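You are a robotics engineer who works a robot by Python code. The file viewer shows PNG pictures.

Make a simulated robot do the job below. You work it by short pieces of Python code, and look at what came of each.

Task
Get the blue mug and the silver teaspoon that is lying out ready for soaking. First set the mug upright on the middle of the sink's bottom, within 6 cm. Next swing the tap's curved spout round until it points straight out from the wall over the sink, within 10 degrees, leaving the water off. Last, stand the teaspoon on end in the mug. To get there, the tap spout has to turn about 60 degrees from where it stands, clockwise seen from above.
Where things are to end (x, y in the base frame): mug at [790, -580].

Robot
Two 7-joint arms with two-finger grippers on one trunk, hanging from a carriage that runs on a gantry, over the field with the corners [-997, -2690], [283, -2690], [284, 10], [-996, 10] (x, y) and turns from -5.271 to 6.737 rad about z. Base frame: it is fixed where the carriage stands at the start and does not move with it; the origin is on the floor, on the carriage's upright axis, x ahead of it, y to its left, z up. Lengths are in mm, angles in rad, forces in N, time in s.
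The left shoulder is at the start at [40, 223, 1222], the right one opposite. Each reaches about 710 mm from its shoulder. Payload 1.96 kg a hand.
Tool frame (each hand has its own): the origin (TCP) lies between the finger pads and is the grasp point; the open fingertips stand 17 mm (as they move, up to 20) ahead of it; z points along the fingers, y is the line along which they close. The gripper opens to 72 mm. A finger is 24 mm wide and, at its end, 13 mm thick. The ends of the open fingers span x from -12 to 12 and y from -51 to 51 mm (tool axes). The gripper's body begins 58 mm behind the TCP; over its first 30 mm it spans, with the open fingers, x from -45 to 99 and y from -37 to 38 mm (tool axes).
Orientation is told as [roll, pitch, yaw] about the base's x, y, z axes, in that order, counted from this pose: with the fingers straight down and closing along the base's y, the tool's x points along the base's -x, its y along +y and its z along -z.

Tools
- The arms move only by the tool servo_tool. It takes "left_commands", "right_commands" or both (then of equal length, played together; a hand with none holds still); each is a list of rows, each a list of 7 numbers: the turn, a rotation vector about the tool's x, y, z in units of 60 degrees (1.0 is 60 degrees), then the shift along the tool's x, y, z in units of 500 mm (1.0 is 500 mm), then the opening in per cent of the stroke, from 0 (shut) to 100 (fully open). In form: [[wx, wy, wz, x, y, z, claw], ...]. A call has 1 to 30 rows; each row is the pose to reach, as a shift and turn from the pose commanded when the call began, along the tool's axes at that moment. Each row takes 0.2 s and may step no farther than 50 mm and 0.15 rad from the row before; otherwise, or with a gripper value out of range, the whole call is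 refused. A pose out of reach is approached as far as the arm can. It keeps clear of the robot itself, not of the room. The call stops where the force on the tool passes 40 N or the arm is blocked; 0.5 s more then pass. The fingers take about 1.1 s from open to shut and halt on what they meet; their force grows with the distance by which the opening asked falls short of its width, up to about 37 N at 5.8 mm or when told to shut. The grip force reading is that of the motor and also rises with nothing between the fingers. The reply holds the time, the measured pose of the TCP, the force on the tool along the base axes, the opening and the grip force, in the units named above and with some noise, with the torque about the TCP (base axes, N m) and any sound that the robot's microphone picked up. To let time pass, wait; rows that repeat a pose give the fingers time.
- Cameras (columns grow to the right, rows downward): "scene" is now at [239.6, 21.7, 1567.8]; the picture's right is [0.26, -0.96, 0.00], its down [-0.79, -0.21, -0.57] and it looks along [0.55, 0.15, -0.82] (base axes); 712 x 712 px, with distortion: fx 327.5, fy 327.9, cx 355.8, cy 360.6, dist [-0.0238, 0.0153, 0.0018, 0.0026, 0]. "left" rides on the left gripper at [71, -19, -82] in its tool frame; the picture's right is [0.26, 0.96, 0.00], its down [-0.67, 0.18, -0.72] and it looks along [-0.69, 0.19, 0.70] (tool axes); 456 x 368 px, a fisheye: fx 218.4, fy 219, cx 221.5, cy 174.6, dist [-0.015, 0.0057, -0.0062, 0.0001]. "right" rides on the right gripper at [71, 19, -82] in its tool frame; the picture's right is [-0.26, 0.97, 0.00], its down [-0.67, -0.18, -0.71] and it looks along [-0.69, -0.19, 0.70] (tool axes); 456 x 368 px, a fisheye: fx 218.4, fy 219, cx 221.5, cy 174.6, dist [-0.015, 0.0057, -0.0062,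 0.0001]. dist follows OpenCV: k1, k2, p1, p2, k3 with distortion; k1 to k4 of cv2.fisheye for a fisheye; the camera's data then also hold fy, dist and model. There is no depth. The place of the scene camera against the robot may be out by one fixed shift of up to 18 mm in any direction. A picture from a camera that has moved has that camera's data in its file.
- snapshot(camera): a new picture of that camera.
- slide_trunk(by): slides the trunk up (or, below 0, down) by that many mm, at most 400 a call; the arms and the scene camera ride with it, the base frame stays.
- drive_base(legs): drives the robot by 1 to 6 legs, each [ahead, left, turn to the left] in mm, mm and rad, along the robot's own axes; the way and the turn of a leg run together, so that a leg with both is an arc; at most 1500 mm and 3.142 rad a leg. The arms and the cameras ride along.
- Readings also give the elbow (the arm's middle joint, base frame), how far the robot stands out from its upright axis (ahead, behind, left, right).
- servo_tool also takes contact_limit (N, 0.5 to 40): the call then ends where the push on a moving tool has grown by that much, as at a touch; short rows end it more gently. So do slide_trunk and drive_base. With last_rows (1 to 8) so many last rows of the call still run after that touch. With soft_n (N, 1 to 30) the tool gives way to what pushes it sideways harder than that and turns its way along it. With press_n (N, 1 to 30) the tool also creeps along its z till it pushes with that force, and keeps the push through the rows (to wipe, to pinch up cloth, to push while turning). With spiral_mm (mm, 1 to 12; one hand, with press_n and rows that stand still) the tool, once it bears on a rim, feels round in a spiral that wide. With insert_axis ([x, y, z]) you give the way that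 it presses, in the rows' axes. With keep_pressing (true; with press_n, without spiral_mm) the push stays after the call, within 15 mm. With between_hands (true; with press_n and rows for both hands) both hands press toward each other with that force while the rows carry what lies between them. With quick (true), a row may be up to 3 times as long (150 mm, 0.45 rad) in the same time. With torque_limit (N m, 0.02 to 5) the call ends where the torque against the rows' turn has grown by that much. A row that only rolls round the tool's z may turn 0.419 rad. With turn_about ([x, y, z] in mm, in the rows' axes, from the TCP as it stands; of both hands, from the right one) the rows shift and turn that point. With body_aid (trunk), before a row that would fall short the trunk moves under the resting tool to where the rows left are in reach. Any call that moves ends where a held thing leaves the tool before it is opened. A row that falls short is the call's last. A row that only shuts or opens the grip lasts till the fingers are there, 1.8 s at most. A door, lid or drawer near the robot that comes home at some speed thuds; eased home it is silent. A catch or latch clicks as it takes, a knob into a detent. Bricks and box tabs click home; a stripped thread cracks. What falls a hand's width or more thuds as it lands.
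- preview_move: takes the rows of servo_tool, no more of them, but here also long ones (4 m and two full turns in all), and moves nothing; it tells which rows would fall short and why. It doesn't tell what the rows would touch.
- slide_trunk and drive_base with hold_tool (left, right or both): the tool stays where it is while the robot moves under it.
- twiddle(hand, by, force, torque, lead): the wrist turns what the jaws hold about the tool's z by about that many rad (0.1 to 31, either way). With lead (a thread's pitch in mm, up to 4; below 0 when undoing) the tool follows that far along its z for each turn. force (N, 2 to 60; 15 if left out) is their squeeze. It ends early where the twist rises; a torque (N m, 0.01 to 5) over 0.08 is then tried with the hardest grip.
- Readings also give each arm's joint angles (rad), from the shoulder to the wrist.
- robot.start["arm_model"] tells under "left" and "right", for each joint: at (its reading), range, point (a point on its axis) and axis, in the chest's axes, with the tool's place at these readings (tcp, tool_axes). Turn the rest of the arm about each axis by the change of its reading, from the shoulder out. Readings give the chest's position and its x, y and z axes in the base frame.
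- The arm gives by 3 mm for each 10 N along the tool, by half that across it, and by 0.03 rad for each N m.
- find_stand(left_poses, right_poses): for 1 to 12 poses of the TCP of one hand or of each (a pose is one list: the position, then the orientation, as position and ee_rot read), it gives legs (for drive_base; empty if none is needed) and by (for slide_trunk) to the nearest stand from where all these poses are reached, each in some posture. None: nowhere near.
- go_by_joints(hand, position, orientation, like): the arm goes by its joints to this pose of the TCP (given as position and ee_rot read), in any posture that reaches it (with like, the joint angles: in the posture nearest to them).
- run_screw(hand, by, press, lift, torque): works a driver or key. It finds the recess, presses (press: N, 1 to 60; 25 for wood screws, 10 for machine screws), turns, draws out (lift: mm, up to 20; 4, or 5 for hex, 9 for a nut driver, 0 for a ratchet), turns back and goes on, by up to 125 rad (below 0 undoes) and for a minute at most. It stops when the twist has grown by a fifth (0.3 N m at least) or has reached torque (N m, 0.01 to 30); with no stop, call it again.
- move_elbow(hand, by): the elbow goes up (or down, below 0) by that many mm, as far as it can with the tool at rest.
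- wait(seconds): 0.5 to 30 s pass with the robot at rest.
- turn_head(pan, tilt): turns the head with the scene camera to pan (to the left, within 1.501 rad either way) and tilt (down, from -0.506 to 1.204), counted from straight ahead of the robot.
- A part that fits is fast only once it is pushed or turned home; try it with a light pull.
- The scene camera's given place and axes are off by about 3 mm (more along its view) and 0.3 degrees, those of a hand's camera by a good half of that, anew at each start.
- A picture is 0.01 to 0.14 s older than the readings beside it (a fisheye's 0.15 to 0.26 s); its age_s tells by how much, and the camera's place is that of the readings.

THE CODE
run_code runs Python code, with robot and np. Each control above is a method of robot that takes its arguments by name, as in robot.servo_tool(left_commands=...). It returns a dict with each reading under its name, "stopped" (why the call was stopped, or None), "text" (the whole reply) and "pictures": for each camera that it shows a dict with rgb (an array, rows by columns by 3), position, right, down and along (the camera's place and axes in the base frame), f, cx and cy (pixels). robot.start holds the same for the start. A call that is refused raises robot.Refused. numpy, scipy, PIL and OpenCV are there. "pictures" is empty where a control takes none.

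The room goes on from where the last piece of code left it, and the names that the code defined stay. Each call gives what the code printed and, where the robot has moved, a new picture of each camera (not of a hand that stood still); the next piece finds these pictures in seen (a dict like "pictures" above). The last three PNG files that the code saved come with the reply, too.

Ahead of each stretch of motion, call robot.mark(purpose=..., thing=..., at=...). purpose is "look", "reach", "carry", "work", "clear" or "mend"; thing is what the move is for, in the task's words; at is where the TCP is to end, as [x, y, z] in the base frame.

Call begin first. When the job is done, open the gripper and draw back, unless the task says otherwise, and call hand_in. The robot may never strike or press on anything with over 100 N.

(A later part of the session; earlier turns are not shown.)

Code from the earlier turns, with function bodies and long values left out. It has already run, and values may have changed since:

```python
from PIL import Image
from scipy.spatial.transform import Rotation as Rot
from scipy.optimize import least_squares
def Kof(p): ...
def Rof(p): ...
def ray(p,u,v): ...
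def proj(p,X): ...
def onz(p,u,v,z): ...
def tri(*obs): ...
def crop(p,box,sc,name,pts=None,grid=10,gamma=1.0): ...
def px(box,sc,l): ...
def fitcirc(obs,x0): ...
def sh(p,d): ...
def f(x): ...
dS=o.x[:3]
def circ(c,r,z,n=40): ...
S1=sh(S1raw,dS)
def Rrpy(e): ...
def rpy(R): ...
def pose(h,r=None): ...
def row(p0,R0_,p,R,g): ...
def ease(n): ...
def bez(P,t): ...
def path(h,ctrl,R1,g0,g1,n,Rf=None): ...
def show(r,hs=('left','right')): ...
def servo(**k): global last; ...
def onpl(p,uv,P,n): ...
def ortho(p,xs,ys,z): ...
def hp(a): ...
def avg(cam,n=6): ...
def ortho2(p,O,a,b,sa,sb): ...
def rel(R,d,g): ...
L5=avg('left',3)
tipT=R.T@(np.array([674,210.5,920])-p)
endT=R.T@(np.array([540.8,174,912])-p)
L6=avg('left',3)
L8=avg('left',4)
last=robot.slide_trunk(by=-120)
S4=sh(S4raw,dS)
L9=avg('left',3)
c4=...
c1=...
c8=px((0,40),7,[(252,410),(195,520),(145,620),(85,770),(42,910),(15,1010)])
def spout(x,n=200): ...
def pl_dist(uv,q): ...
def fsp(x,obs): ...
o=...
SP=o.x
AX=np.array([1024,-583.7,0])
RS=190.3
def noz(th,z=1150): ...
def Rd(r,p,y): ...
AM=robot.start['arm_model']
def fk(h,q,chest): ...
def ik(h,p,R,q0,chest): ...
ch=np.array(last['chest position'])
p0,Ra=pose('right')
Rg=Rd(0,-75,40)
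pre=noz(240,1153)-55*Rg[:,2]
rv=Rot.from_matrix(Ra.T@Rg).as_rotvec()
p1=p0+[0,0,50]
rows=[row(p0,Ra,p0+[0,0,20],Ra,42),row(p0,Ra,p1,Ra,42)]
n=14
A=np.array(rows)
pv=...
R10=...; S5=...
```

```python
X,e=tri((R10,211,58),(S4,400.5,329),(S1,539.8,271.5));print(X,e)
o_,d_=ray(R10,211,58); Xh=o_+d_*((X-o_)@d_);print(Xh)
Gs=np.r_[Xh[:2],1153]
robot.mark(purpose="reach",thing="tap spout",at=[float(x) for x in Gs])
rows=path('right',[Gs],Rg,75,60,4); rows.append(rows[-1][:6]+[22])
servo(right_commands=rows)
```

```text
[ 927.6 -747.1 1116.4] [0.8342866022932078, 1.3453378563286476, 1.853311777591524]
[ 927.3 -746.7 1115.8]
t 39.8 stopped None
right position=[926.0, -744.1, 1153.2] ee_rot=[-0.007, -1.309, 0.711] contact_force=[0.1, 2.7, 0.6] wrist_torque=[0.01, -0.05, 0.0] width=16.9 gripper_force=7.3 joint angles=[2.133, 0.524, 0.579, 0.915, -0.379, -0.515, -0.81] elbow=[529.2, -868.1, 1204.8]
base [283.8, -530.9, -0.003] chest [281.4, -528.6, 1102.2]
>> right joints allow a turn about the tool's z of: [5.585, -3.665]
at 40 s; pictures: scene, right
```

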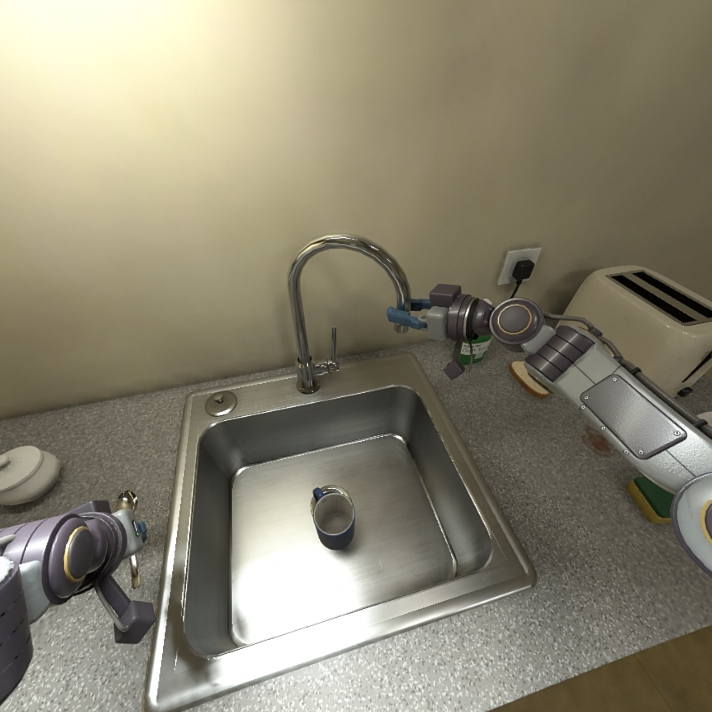

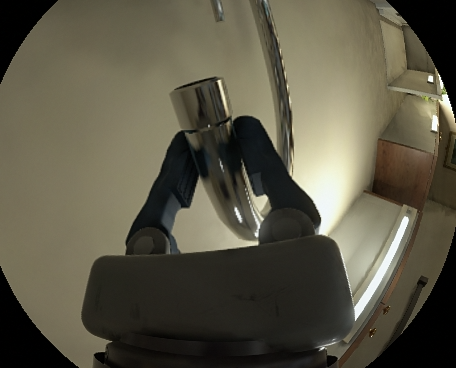

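```python
p0,Ra=pose('right'); AXh=np.array([1022.5,-582.5,p0[2]])
def Rz(a): return Rot.from_euler('z',a,degrees=True).as_matrix()
tgt=AXh+Rz(-60)@(p0-AXh)
rows=[row(p0,Ra,AXh+Rz(-60*t)@(p0-AXh),Rz(-54*t)@Ra,22) for t in ease(15)]
pv=robot.preview_move(right_commands=rows)['text'];print(pv,tgt)
if pv.startswith('every'):
    robot.mark(purpose="work",thing="tap spout",at=[float(x) for x in tgt])
    servo(right_commands=rows)
    S6=sh(avg('scene',4),dS)
    crop(S6,(200,220,400,420),5,'a.png',np.vstack([proj(S6,spout([*SP[:2],np.radians(a),*SP[3:]])[::12]) for a in(170,180,190)]),gamma=0.8)
```

```text
every row is in reach [ 834.3 -579.7 1153.2]
t 43.3 stopped None
right position=[834.1, -583.3, 1153.3] ee_rot=[-0.031, -1.315, -0.21] contact_force=[-4.4, 0.1, 0.7] wrist_torque=[-0.05, 0.04, -0.01] width=16.6 gripper_force=6.1 joint angles=[2.489, -0.215, 0.82, 1.398, 1.098, 0.244, 0.204] elbow=[486.6, -676.3, 1288.8]
base [283.8, -530.9, -0.003] chest [280.7, -529.1, 1102.2]
>> right joints allow a turn about the tool's z of: [3.142, -0.524]
at 43 s; pictures: scene, right, a.png
```

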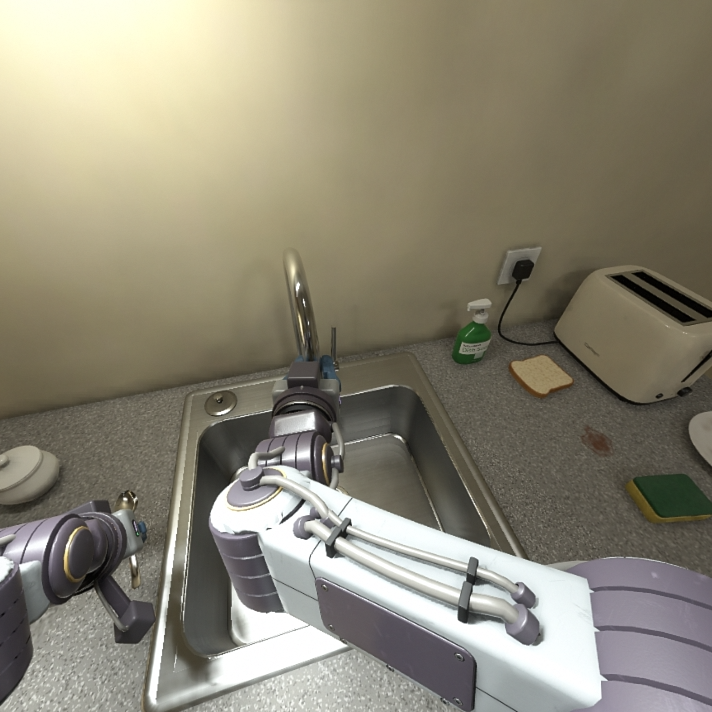

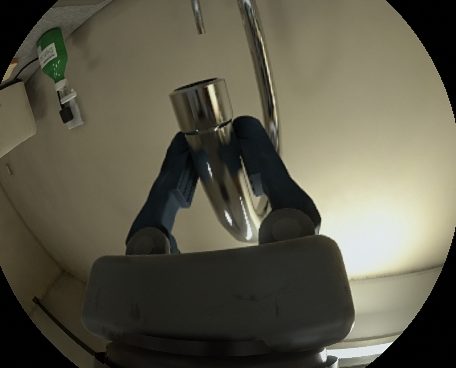

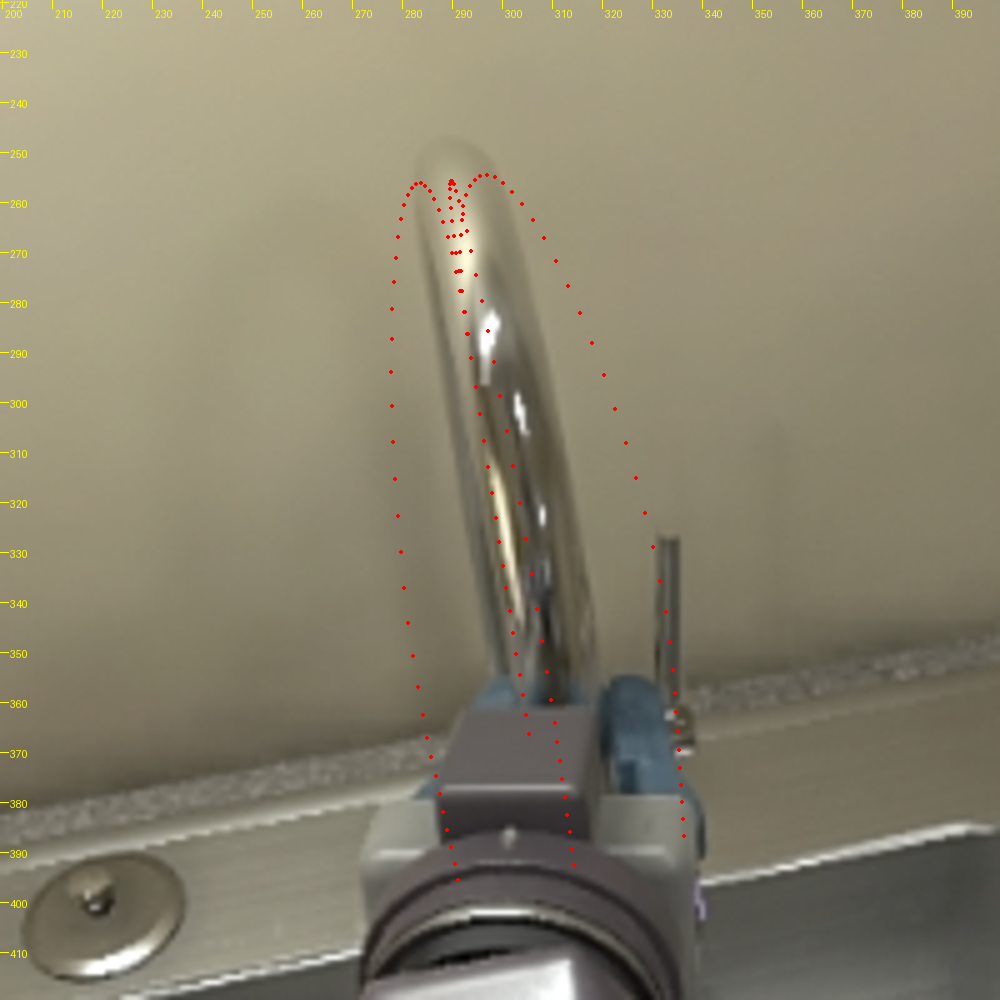

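```python
p0,Ra=pose('right'); p1=p0-42*Ra[:,2]; pe=np.array([730,-800,1090.]);Re=Rd(0,-50,5);rv=Rot.from_matrix(Ra.T@Re).as_rotvec()
rows=[[0,0,0,0,0,0,65],row(p0,Ra,p0-18*Ra[:,2],Ra,72),row(p0,Ra,p1,Ra,78)]
for i in range(1,10):
    t=i/9; t=0.6*t+0.4*(3*t*t-2*t**3)
    rows.append(row(p0,Ra,bez([p1,[750,-600,1160],pe],t),Ra@Rot.from_rotvec(rv*t).as_matrix(),78+22*t))
pv=robot.preview_move(right_commands=rows)['text'];print(pv)
if pv.startswith('every'):
    robot.mark(purpose="clear",thing="tap spout",at=[float(x) for x in pe])
    servo(right_commands=rows)
    S7=sh(avg('scene',4),dS);R11=avg('right',3);L11=avg('left',3)
```

```text
every row is in reach
t 47.4 stopped None
right position=[730.5, -798.1, 1089.8] ee_rot=[0.011, -0.872, 0.081] contact_force=[0.1, -1.1, 0.3] wrist_torque=[0.01, 0.03, -0.02] width=70.8 gripper_force=0.1 joint angles=[2.695, 1.012, 0.841, 2.108, 0.995, 0.093, -0.623] elbow=[403.6, -960.0, 1236.0]
base [283.8, -530.9, -0.003] chest [281.0, -529.5, 1101.9]
>> right joints allow a turn about the tool's z of: [3.665, -2.443]
at 47 s; pictures: scene, right
```

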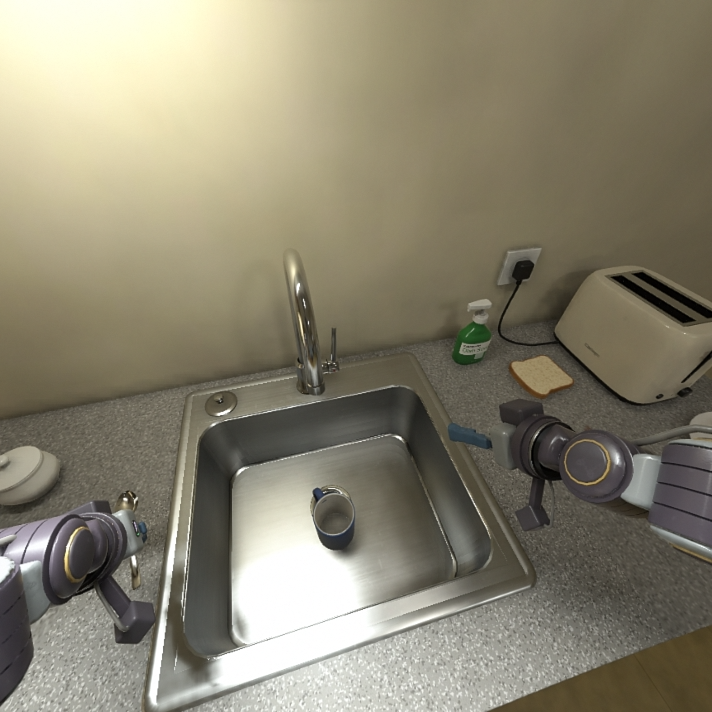

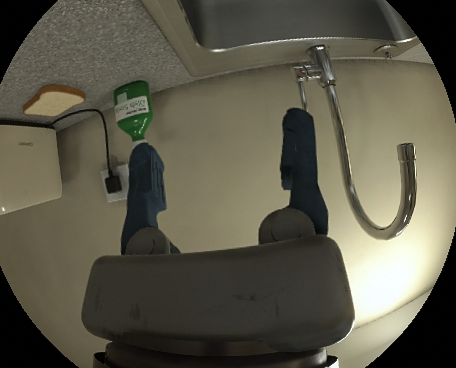

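```python
rim7=px((295,470),10,[(395,238),(310,254),(240,305),(197,385),(190,470),(215,565),(285,628),(380,650),(470,622),(545,555),(585,460),(578,375),(535,297),(470,253)])
def fz(x,z): return [np.hypot(*(onz(S5,u,v,z)[:2]-x[:2]))-x[2] for u,v in rim7]
print(least_squares(fz,[764,-583,37],args=(835,)).x)
print('nozzle',tri((R11,405.5,143.5),(S7,314,387)))
MC=np.array([764.5,-583,0])
p0,Ra=pose('left');ch=np.array(last['chest position']);print(p0,last['left_joint angles'])
for yaw in(90,105,120,135):
    Rp=Rd(0,50,yaw);rows=path('left',[[745,-520,1030],MC+[0,0,945]],Rp,0,0,20)
    print(yaw,robot.preview_move(left_commands=rows+[row(p0,Ra,MC+[0,0,830],Rp,0)])['text'])
    q=np.array(last['left_joint angles']);rv=Rot.from_matrix(Ra.T@Rp).as_rotvec()
    for t in np.linspace(0,1,7)[1:]: q,e=ik('left',p0+(MC+[0,0,835]-p0)*t,Ra@Rot.from_rotvec(rv*t).as_matrix(),q,ch)
    print(round(np.linalg.norm(rv),2),np.round(q,2).tolist(),round(e,1),np.array(fk('left',q,ch)[2][3:6]).tolist().__len__(),*fk('left',q,ch)[2][3:6])
crop(S7,(95,475,175,600),8,'a.png',proj(S7,[p0+Ra@t for t in(tipT,endT)]))
```

```text
[ 764.9 -582.7   37.5]
nozzle (array([ 838.3, -583.8, 1112.6]), [0.7709036838436102, 0.7709036838436306])
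[ 722.6 -316.1 1030.1] [2.824, 0.005, 0.164, 1.963, 0.262, -0.45, 0.279]
90 every row is in reach
1.76 [1.57, 0.12, 0.92, 1.03, 0.06, -0.62, 1.46] 0.0 3 [ 582.3 -298.  1084.1] [ 724.3 -410.2  985.8] [ 764.5 -450.5  946.3]
105 every row is in reach
1.93 [1.63, 0.18, 0.88, 1.27, 0.02, -0.27, 1.67] 0.0 3 [ 581.9 -282.3 1100.2] [ 699.  -409.2  987.9] [ 730.2 -455.   946.3]
120 every row is in reach
2.11 [1.68, 0.17, 0.85, 1.43, 0.04, 0.06, 1.88] 0.0 3 [ 581.8 -283.8 1113.2] [ 675.5 -421.1  991.7] [ 698.3 -468.3  946.3]
135 every row is in reach
2.3 [1.72, 0.11, 0.84, 1.52, 0.15, 0.34, 2.15] 0.0 3 [ 582.1 -299.9 1123.6] [ 655. -446.  998.] [ 670.8 -489.3  946.3]
at 47 s; pictures: scene, a.png
```

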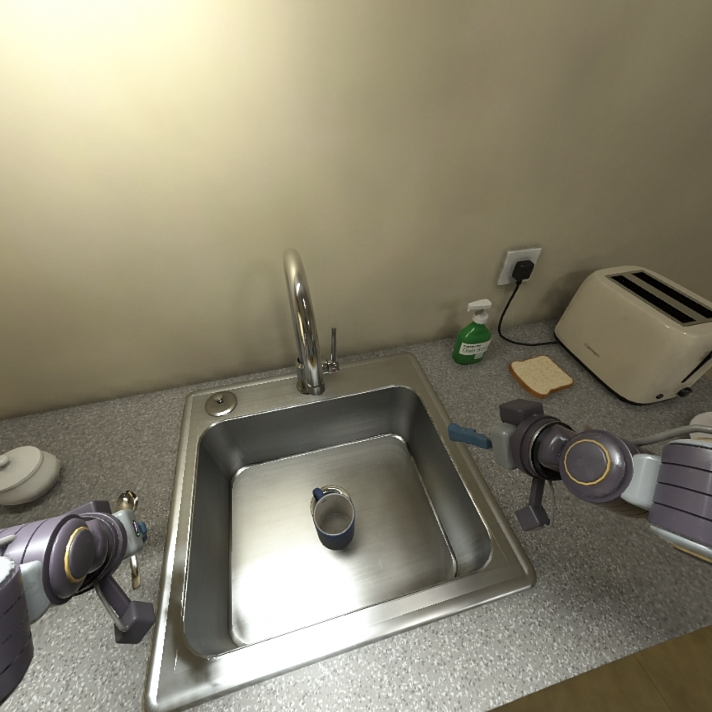

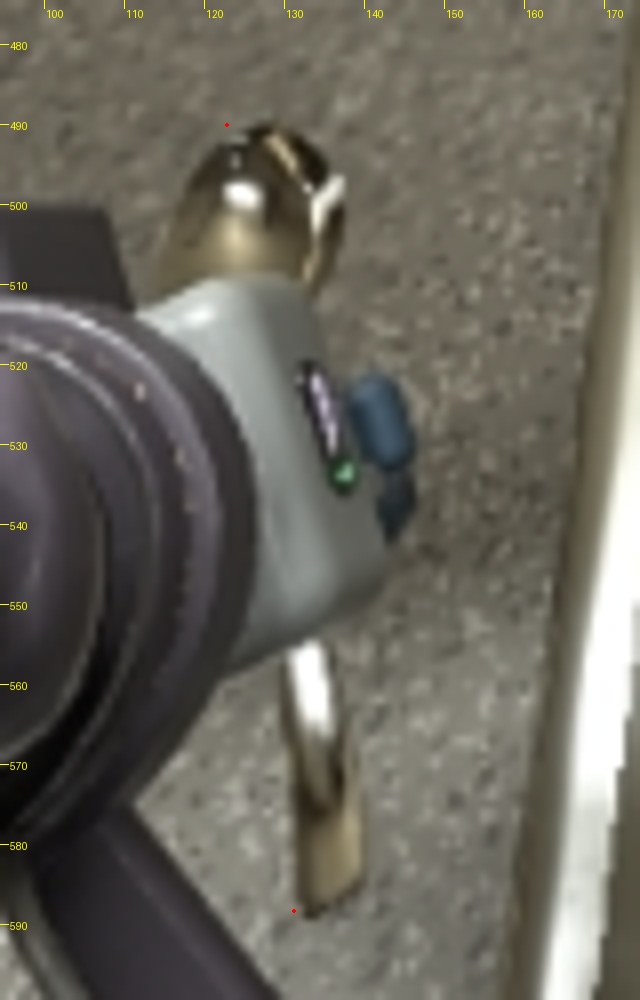

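```python
Rp=Rd(0,50,95)
robot.mark(purpose="carry",thing="silver teaspoon",at=[764,-583,836])
rows=path('left',[[750,-540,1020],[763.5,-582.5,945]],Rp,0,0,17)
servo(left_commands=rows)
L12=avg('left',4);S8=sh(avg('scene',4),dS);p,R=pose('left')
Mm=np.r_[circ(MC,37.3,835),circ(MC,33,747),[p+R@tipT,p+R@endT]]
crop(L12,(130,50,330,270),5,'a.png',proj(L12,Mm),gamma=0.7)
crop(S8,(260,440,380,560),8,'b.png',proj(S8,Mm),gamma=0.8)
```

```text
t 50.5 stopped stopped in row 13 (left hand): the held thing left the tool; the commanded pose is now the measured one
left position=[755.7, -555.5, 975.2] ee_rot=[-0.195, 0.602, 1.268] contact_force=[0.2, 0.1, 0.0] wrist_torque=[0.01, -0.01, -0.03] width=0.0 gripper_force=35.6 joint angles=[2.084, 0.152, 0.846, 1.316, 0.255, -0.728, 1.44] elbow=[557.4, -290.1, 1214.6]
base [283.8, -530.9, -0.003] chest [281.1, -529.6, 1101.9]
>> left joints allow a turn about the tool's z of: [5.411, -2.443]
>> heard: thud
>> stopped in row 13 (left hand): the held thing left the tool; the commanded pose is now the measured one
at 51 s; pictures: scene, left, a.png, b.png
```

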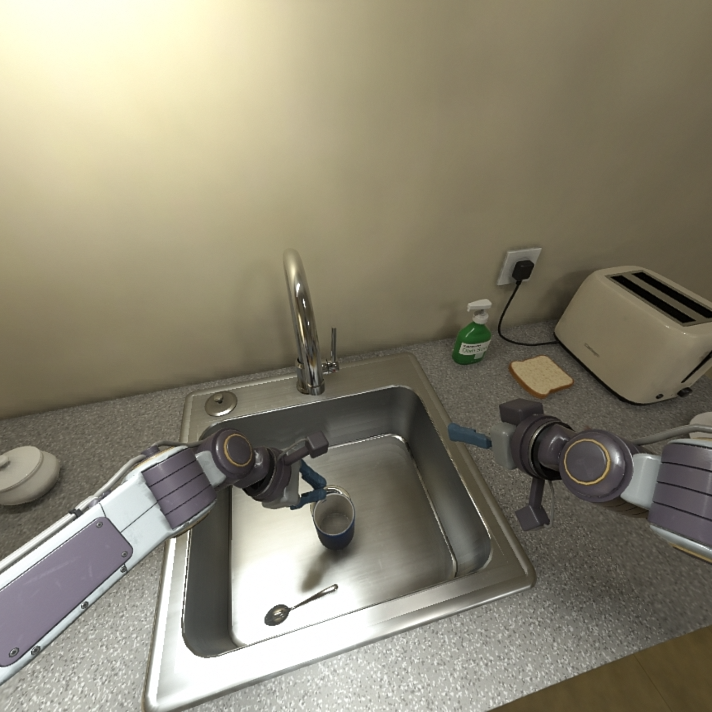

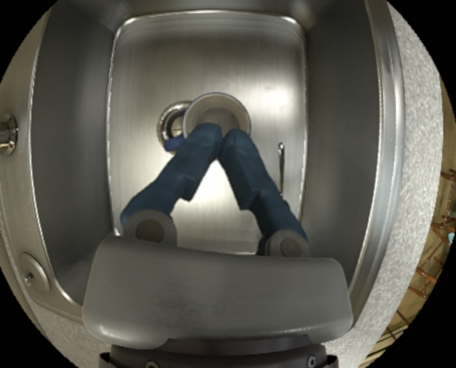

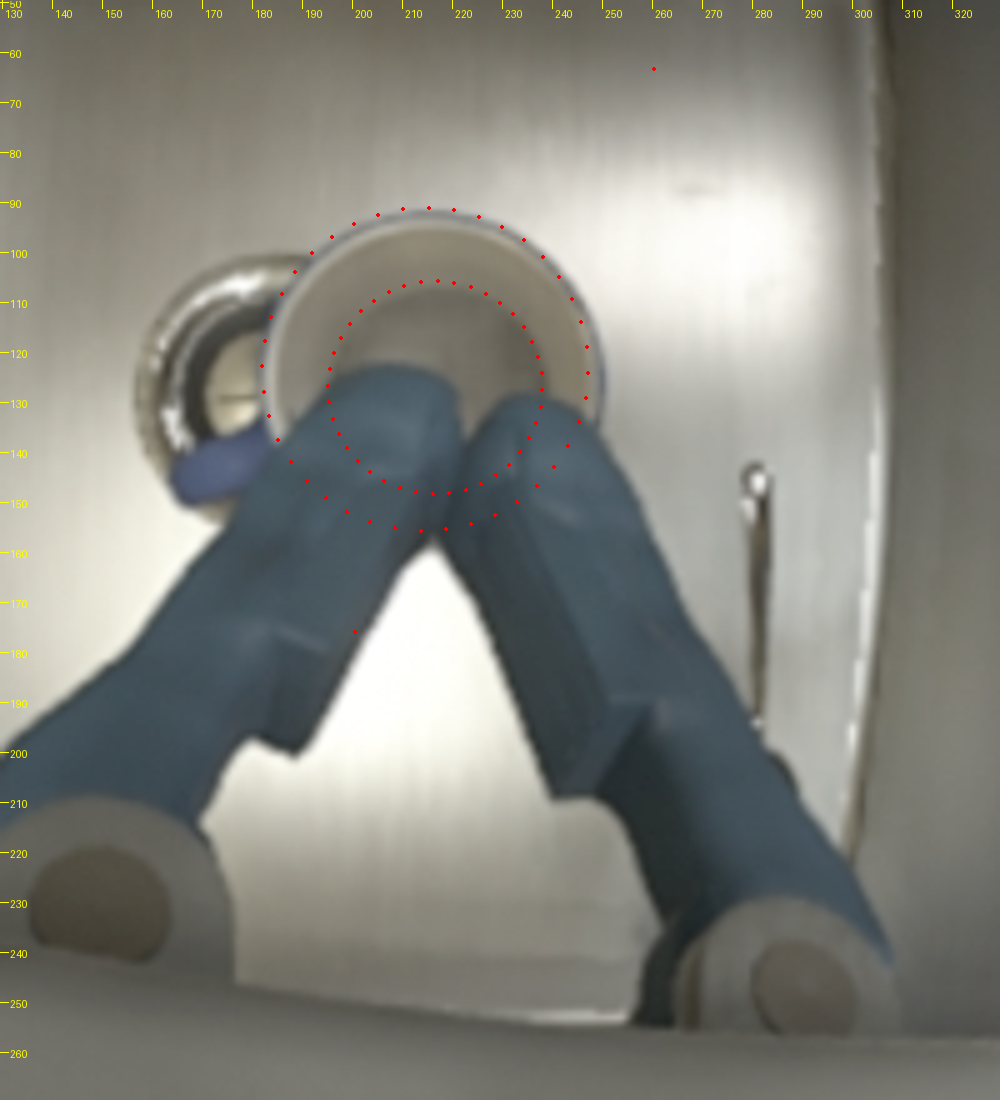

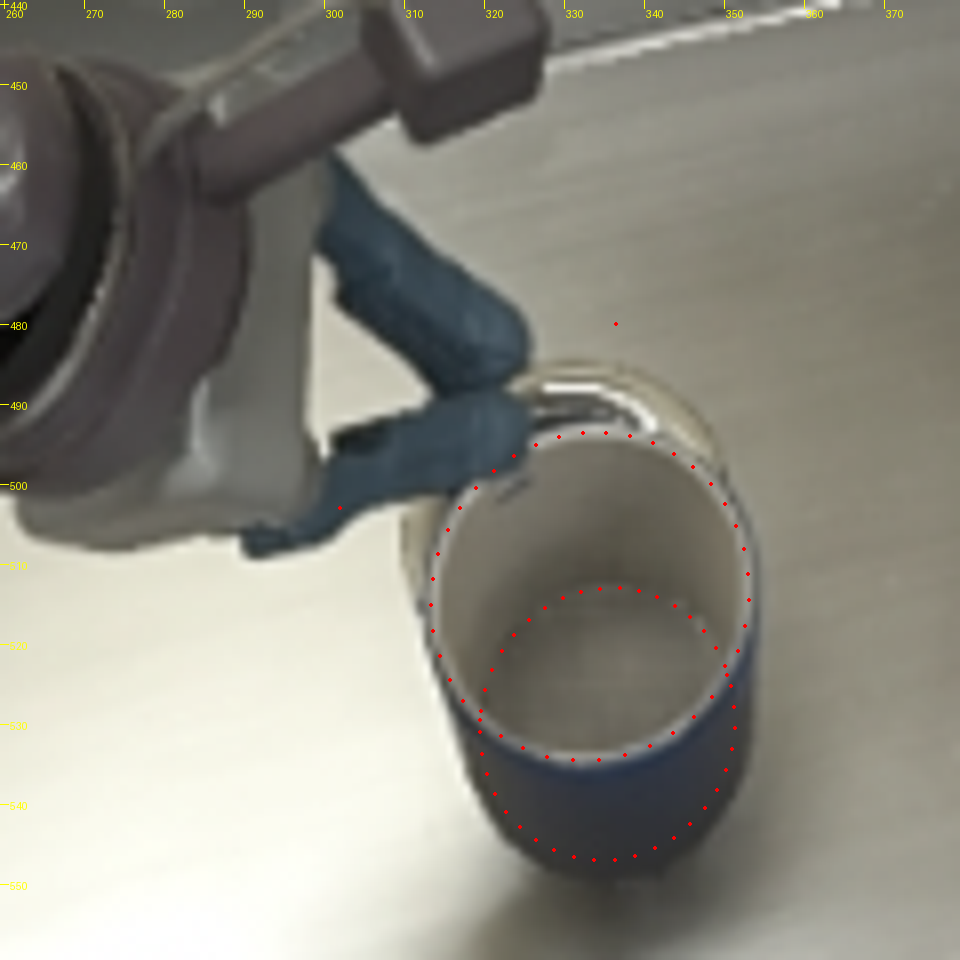

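```python
ims=[np.array(Image.fromarray((255*(q['rgb']/255.)**0.7).astype(np.uint8)).crop((190,50,275,190)).resize((340,560),Image.BICUBIC)) for q in(L5,L6,L8,L9,L11)]
Image.fromarray(np.hstack(ims)).save('a.png')
crop(S8,(220,560,370,670),8,'b.png')
crop(L12,(255,125,325,235),9,'c.png',gamma=0.8)
```

```text
at 51 s; pictures: a.png, b.png, c.png
```

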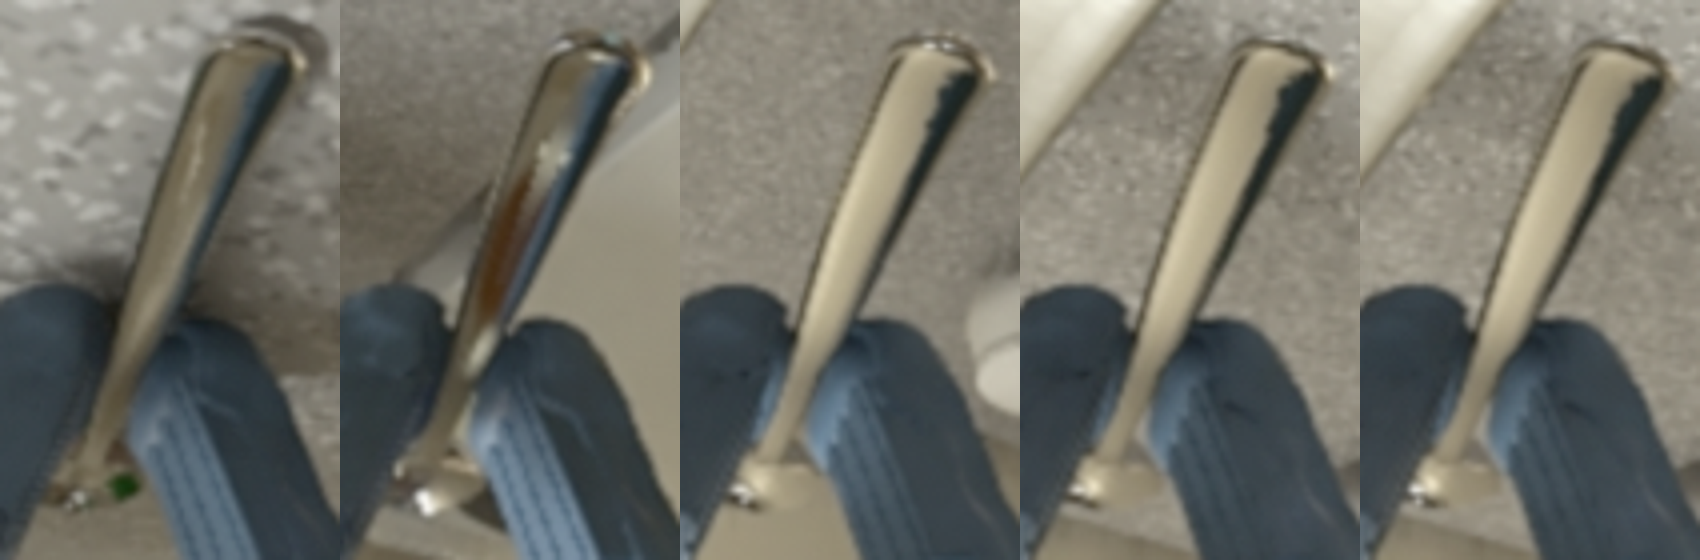

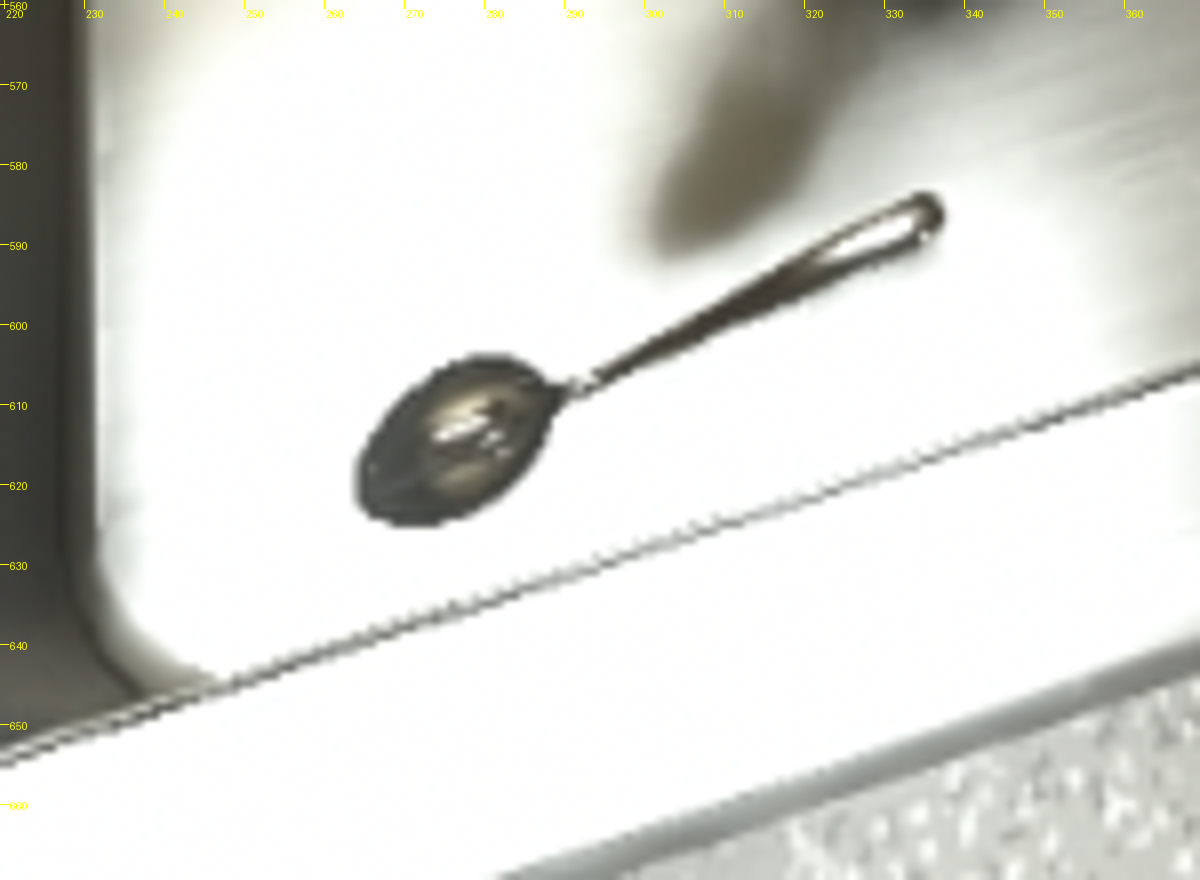

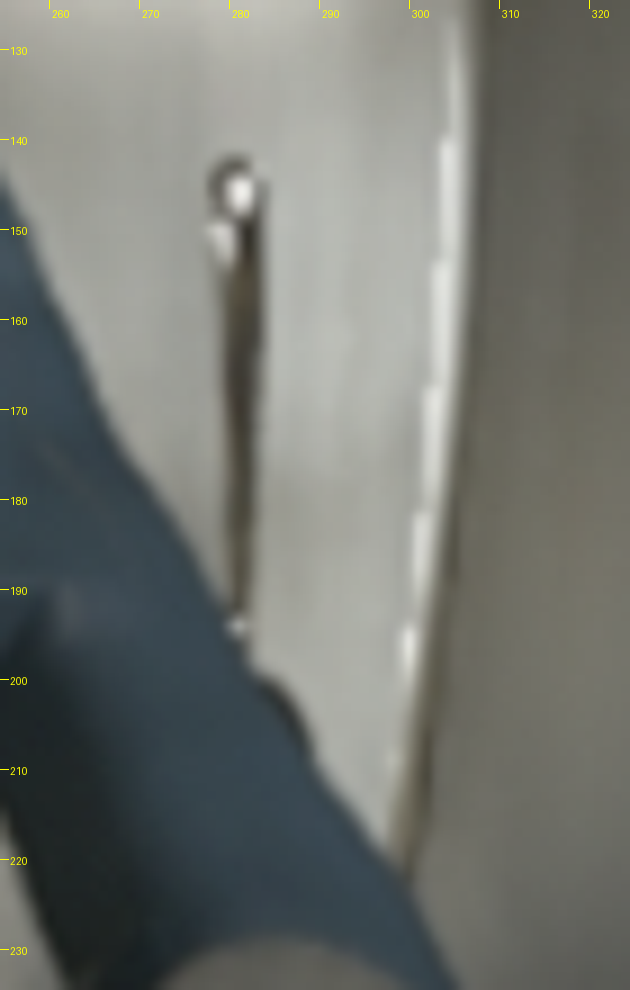

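```python
print('end',tri((S8,337.3,585.3),(L12,280.3,142)),'neck',tri((S8,290,608.5),(L12,281,196)))
for n,uv,z in(('end',(337.3,585.3),742),('mid',(310,598.7),750),('neck',(290,608.5),755),('tip',(265,622.5),750)): print(n,onz(S8,*uv,z))
for n,uv,z in(('end',(280.3,142),742),('mid',(281.2,172),750),('neck',(281,194),755),('wall',(305,160),745),('wall',(300,215),745),('rim',(381,160),910)): print('L',n,onz(L12,*uv,z))
print('rimS',onz(S8,300,627.5,911))
E2=onz(S8,337.3,585.3,742);T2=onz(S8,265,622.5,750);u2=(T2-E2)*[1,1,0];print(np.linalg.norm(u2));u2/=np.linalg.norm(u2);yaw2=np.degrees(np.arctan2(u2[1],u2[0]));print(yaw2)
G2=E2+57*u2;G2[2]=761
cr=np.array([0.26,0.96,0]);cd=np.array([-0.67,0.18,-0.72]);ca=np.array([-0.69,0.19,0.70])
cube=np.array([np.array([71,-19,-82])+a*cr+b*cd+c*ca for a in(-14,14) for b in(-14,0,14) for c in(-26,-13,0)])
p,R=pose('left');ch=np.array(last['chest position'])
crop(S8,(190,410,350,530),7,'a.png',proj(S8,np.r_[p+cube@R.T,fk('left',last['left_joint angles'],ch)[2][4:]]),gamma=0.8)
for nm,Rk,Rq in(('A',Rd(0,-20,yaw2),Rd(0,52,yaw2)),('B',Rd(0,20,yaw2-180),Rd(0,-52,yaw2-180))):
    W=G2+cube@Rk.T;print(nm,'cam-mug gap',np.hypot(*(W[:,:2]-MC[:2]).T).min()-40,W.min(0),W.max(0))
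    rows=[row(p,R,G2+[0,0,130],Rk,30),row(p,R,G2,Rk,30),row(p,R,G2+[0,0,130],Rk,0),row(p,R,MC+[0,0,940],Rq,0),row(p,R,MC+[0,0,825],Rq,0)]
    print(robot.preview_move(left_commands=rows)['text'])
    q=np.array(last['left_joint angles']);rv=Rot.from_matrix(R.T@Rk).as_rotvec()
    for t in np.linspace(0,1,9)[1:]: q,e=ik('left',p+(G2-p)*t,R@Rot.from_rotvec(rv*t).as_matrix(),q,ch)
    P=fk('left',q,ch)[2];seg=np.array([P[3]+(P[5]-P[3])*t for t in np.linspace(0,1,50)])
    print(np.round(q,2).tolist(),round(e,1),*P[3:6],'forearm axis to front edge',np.hypot(seg[:,0]-600,seg[:,2]-911).min())
```

```text
end (array([ 666.4, -564.6,  757.2]), [1.0426906119452302, 1.0426906119455426]) neck (array([ 655.9, -475.7,  744.4]), [0.13899147732617087, 0.13899147732610667])
end [ 669.4 -565.7  742. ]
mid [ 660.2 -513.4  750. ]
neck [ 654.  -477.2  755. ]
tip [ 646.2 -432.1  750. ]
L end [ 662.3 -563.5  742. ]
L mid [ 660.4 -516.3  750. ]
L neck [ 659.3 -481.7  755. ]
L wall [ 618.7 -536.6  745. ]
L wall [ 618.  -441.9  745. ]
L rim [ 598.  -555.2  910. ]
rimS [ 602.5 -506.9  911. ]
135.5901445540092
99.85041648797583
A cam-mug gap 16.16703100294442 [ 678.5 -632.1  799.8] [ 719.4 -589.1  838.7]
left hand would fall short: row 2 (row 2: joint 2, 5 at its end (1 is at the shoulder); short by 33.0 mm and 0.0 rad; another posture of the arm reaches the last pose; with body_aid the robot looks for a place from which the rows are in reach)
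[1.47, -0.4, 1.02, 0.76, 1.47, -0.22, 1.34] 5.1 [ 548.9 -430.5 1063. ] [ 655.4 -589.9  988. ] [ 666.2 -562.5  925.2] forearm axis to front edge 59.65918270911536
B cam-mug gap 112.44377828217856 [ 610.4 -492.   854.8] [ 651.5 -447.7  893.1]
left hand would fall short: row 1, 2, 3, 4, 5 (row 1: joint 2, 5 at its end (1 is at the shoulder); short by 27.0 mm and 0.524 rad; another posture of the arm reaches the last pose; with body_aid the robot looks for a place from which the rows are in reach)
[1.47, -0.4, 1.02, 0.76, 1.47, -0.22, -1.8] 5.1 [ 548.9 -430.4 1063. ] [ 655.5 -589.9  988. ] [ 666.3 -562.5  925.3] forearm axis to front edge 59.70577540467016
at 51 s; pictures: scene, a.png
```

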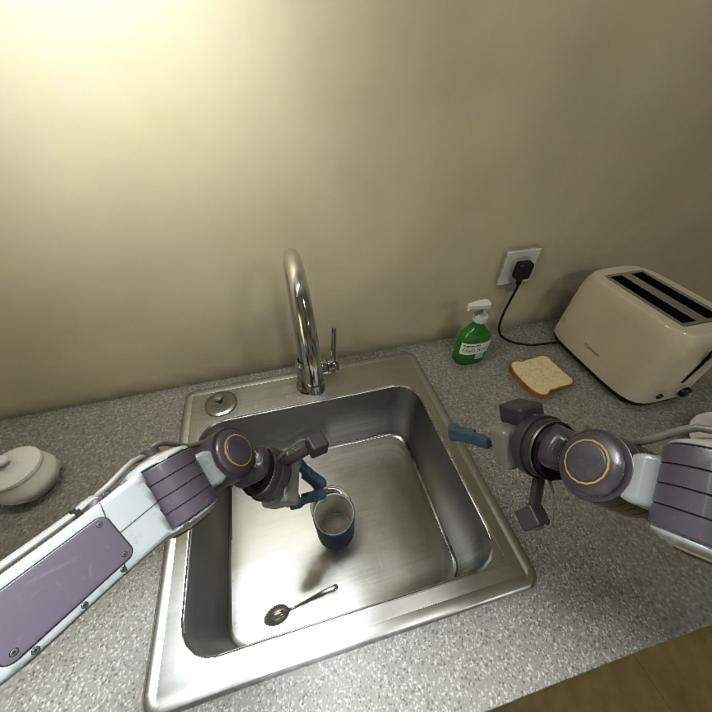

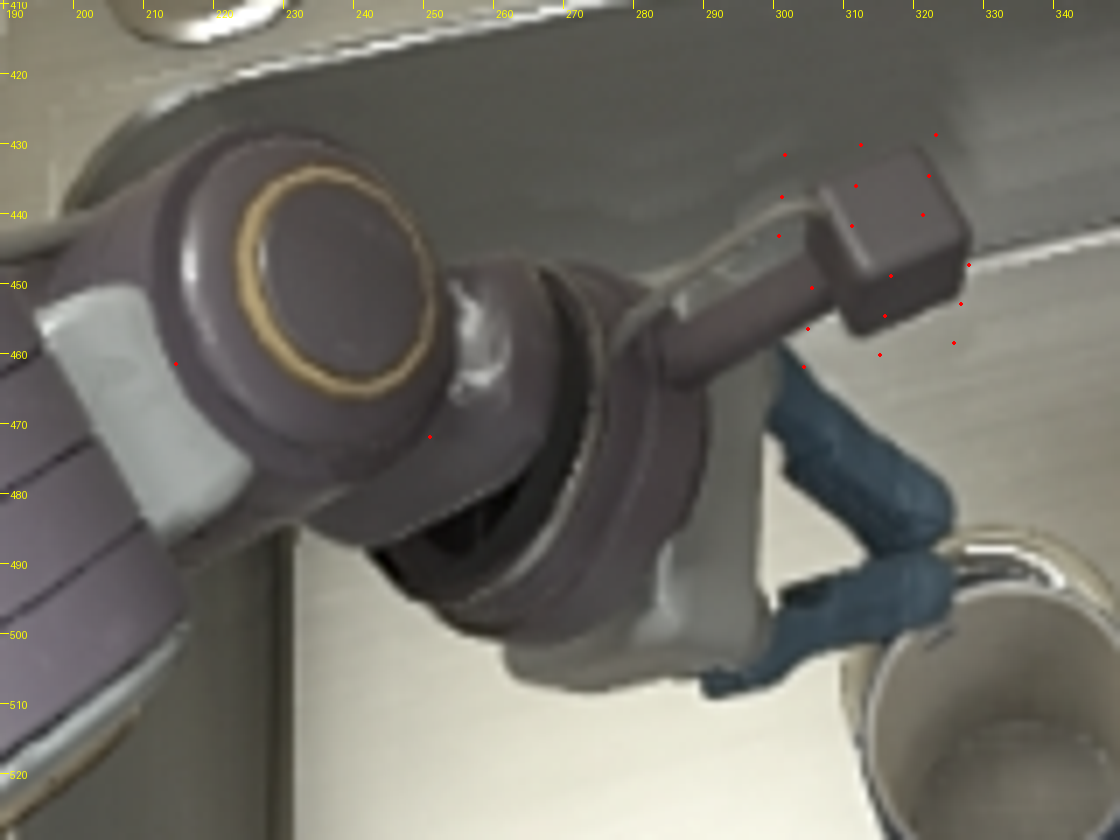

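```python
E2=np.array([665,-564.5,742.]);T2=np.array([651,-431,750.]);u2=(T2-E2)*[1,1,0];u2/=np.linalg.norm(u2);yaw2=np.degrees(np.arctan2(u2[1],u2[0]));G2=E2+57*u2;G2[2]=761
Rk=Rd(0,-20,yaw2);Rq=Rd(0,53,110)
print(robot.find_stand(left_poses=[[*G2,*rpy(Rk)],[*(G2+[0,0,130]),*rpy(Rk)],[*(MC+[0,0,940]),*rpy(Rq)],[*(MC+[0,0,825]),*rpy(Rq)]])['text'])
p,R=pose('left')
def follow(h,q,pa,Ra,pb,Rb,c,n=6):
    rv=Rot.from_matrix(Ra.T@Rb).as_rotvec();em=0
    for t in np.linspace(0,1,n+1)[1:]:
        q,e=ik(h,pa+(pb-pa)*t,Ra@Rot.from_rotvec(rv*t).as_matrix(),q,c);em=max(e,em)
    return q,em
for d in([0,-100,0],[0,-150,0],[0,-200,0],[-40,-150,0]):
    q=np.array(last['left_joint angles'])
    for t in(.33,.66,1): q,e=ik('left',p,R,q,ch+np.array(d)*t)
    c=ch+d;print(d,np.round(q,2).tolist(),round(e,1))
    W=[(p,R),(G2+[0,0,130],Rk),(G2,Rk),(G2+[0,0,130],Rk),(MC+[0,0,940],Rq),(MC+[0,0,825],Rq)]
    for i in range(1,6):
        q,e=follow('left',q,*W[i-1],*W[i],c);P=fk('left',q,c)[2];seg=np.array([P[3]+(P[5]-P[3])*t for t in np.linspace(0,1,50)])
        if i!=3:print('  ',i,np.round(q,2).tolist(),round(e,1),P[3],P[4],round(np.hypot(seg[:,0]-600,seg[:,2]-911).min()))
```

```text
legs: [[0.0, 0.0, -0.262]]
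by: 0.0
[0, -100, 0] [2.17, 0.39, 0.72, 1.46, 0.24, -0.79, 1.29] 0.0
   1 [2.28, -0.18, 0.59, 1.7, 0.81, -0.68, 1.74] 0.0 [ 528.3 -469.5 1249.7] [ 624.  -582.9 1106.9] 157
   2 [1.87, -0.27, 0.45, 1.49, 0.74, -0.46, 1.78] 0.0 [ 564.9 -489.1 1151.6] [ 636.7 -584.9  984.1] 65
   4 [1.97, 0.56, 0.84, 1.65, 0.06, -0.31, 1.71] 0.0 [ 542.2 -285.9 1173.9] [ 678.9 -409.2 1081.6] 177
   5 [1.65, 0.47, 0.79, 1.46, -0.11, -0.25, 1.56] 0.0 [ 562.8 -305.5 1101.4] [ 682.7 -408.8  969.7] 99
[0, -150, 0] [2.21, 0.49, 0.64, 1.48, 0.23, -0.85, 1.2] 0.0
   1 [2.31, -0.06, 0.52, 1.81, 0.79, -0.59, 1.67] 0.0 [ 528.9 -486.8 1258.7] [ 628.7 -586.9 1108.9] 157
   2 [1.9, -0.14, 0.41, 1.6, 0.72, -0.37, 1.72] 0.0 [ 572.1 -504.6 1160.2] [ 642.6 -587.9  985.6] 65
   4 [2.01, 0.68, 0.76, 1.67, 0.04, -0.4, 1.64] 0.0 [ 524.1 -308.1 1175. ] [ 674.  -413.6 1081.1] 176
   5 [1.68, 0.59, 0.74, 1.48, -0.13, -0.34, 1.51] 0.0 [ 548.8 -327.1 1105.1] [ 678.  -412.9  969.7] 97
[0, -200, 0] [2.25, 0.56, 0.55, 1.46, 0.23, -0.93, 1.11] 0.0
   1 [2.34, 0.04, 0.42, 1.87, 0.77, -0.52, 1.57] 0.0 [ 526.4 -506.6 1264.8] [ 633.  -590.8 1110. ] 157
   2 [1.92, -0.02, 0.34, 1.67, 0.69, -0.3, 1.63] 0.0 [ 574.8 -520.9 1166. ] [ 647.5 -590.3  986.3] 66
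   4 [2.05, 0.78, 0.69, 1.65, 0.03, -0.51, 1.57] 0.0 [ 505.9 -335.8 1174.6] [ 668.8 -419.6 1080.6] 175
   5 [1.7, 0.69, 0.69, 1.45, -0.16, -0.45, 1.45] 0.0 [ 533.8 -353.9 1107. ] [ 672.7 -418.6  969.5] 95
[-40, -150, 0] [2.1, 0.38, 0.64, 1.2, 0.19, -0.99, 1.2] 0.0
   1 [2.24, -0.13, 0.43, 1.59, 0.76, -0.69, 1.57] 0.0 [ 498.  -502.1 1242. ] [ 623.1 -589.4 1103.7] 157
   2 [1.84, -0.19, 0.33, 1.38, 0.69, -0.5, 1.63] 0.0 [ 533.3 -514.1 1144.5] [ 634.1 -589.1  981.3] 62
   4 [1.92, 0.59, 0.82, 1.43, 0.05, -0.52, 1.64] 0.0 [ 502.  -329.1 1161.5] [ 667.8 -418.6 1078.3] 173
   5 [1.6, 0.5, 0.81, 1.22, -0.11, -0.48, 1.53] 0.0 [ 519.6 -349.1 1088.7] [ 670.5 -418.8  967.1] 88
at 51 s; pictures: scene
```

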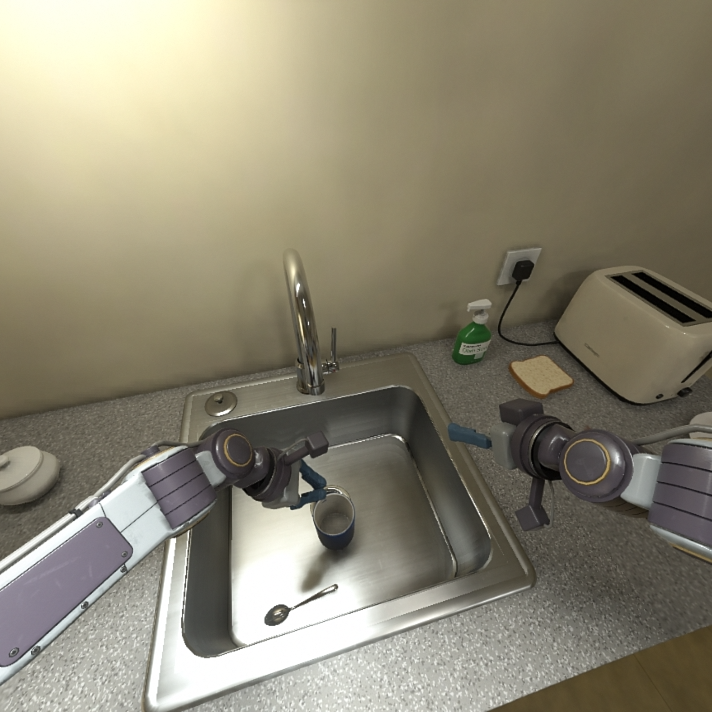

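```python
robot.mark(purpose="mend",thing="silver teaspoon",at=[float(x) for x in G2])
last=robot.drive_base(legs=[[-3,-150,0]],hold_tool='left'); show(last)
rows=path('left',[[668,-512,950],G2+[1,0,55]],Rk,0,36,12)
p,R=pose('left')
pv=robot.preview_move(left_commands=rows+[row(p,R,G2-[0,0,5],Rk,30),row(p,R,G2+[0,0,130],Rk,0),row(p,R,MC+[0,0,940],Rq,0),row(p,R,MC+[0,0,825],Rq,0)])['text'];print(pv)
if pv.startswith('every') and not last['stopped']:
    servo(left_commands=rows)
    L13=avg('left',4)
    crop(L13,(130,10,330,230),5,'a.png',proj(L13,[E2,T2]),gamma=0.8)
```

```text
t 54.5 stopped None
left position=[755.3, -554.7, 974.1] ee_rot=[-0.198, 0.603, 1.265] contact_force=[0.4, 0.2, -0.5] wrist_torque=[-0.01, 0.01, 0.0] width=0.0 gripper_force=35.1 joint angles=[2.199, 0.487, 0.639, 1.456, 0.232, -0.859, 1.192] elbow=[521.5, -349.4, 1225.0]
right position=[727.1, -950.7, 1089.9] ee_rot=[0.009, -0.87, 0.078] contact_force=[0.4, -0.8, -0.1] wrist_torque=[0.01, 0.02, 0.01] width=70.8 gripper_force=0.1 joint angles=[2.697, 1.011, 0.843, 2.108, 0.997, 0.089, -0.62] elbow=[401.6, -1111.3, 1234.8]
base [280.1, -678.4, -0.004] chest [277.0, -679.3, 1101.4]
every row is in reach
t 57.7 stopped None
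left position=[660.6, -509.7, 816.8] ee_rot=[-0.001, -0.349, 1.676] contact_force=[0.7, -0.2, 0.1] wrist_torque=[0.0, 0.01, -0.01] width=26.5 gripper_force=0.0 joint angles=[2.066, -0.096, 0.469, 1.691, 0.77, -0.452, 1.689] elbow=[555.3, -495.4, 1204.6]
base [280.1, -678.5, -0.004] chest [277.0, -679.4, 1101.4]
>> left joints allow a turn about the tool's z of: [4.887, -1.571]
at 58 s; pictures: scene, right, left, a.png
```

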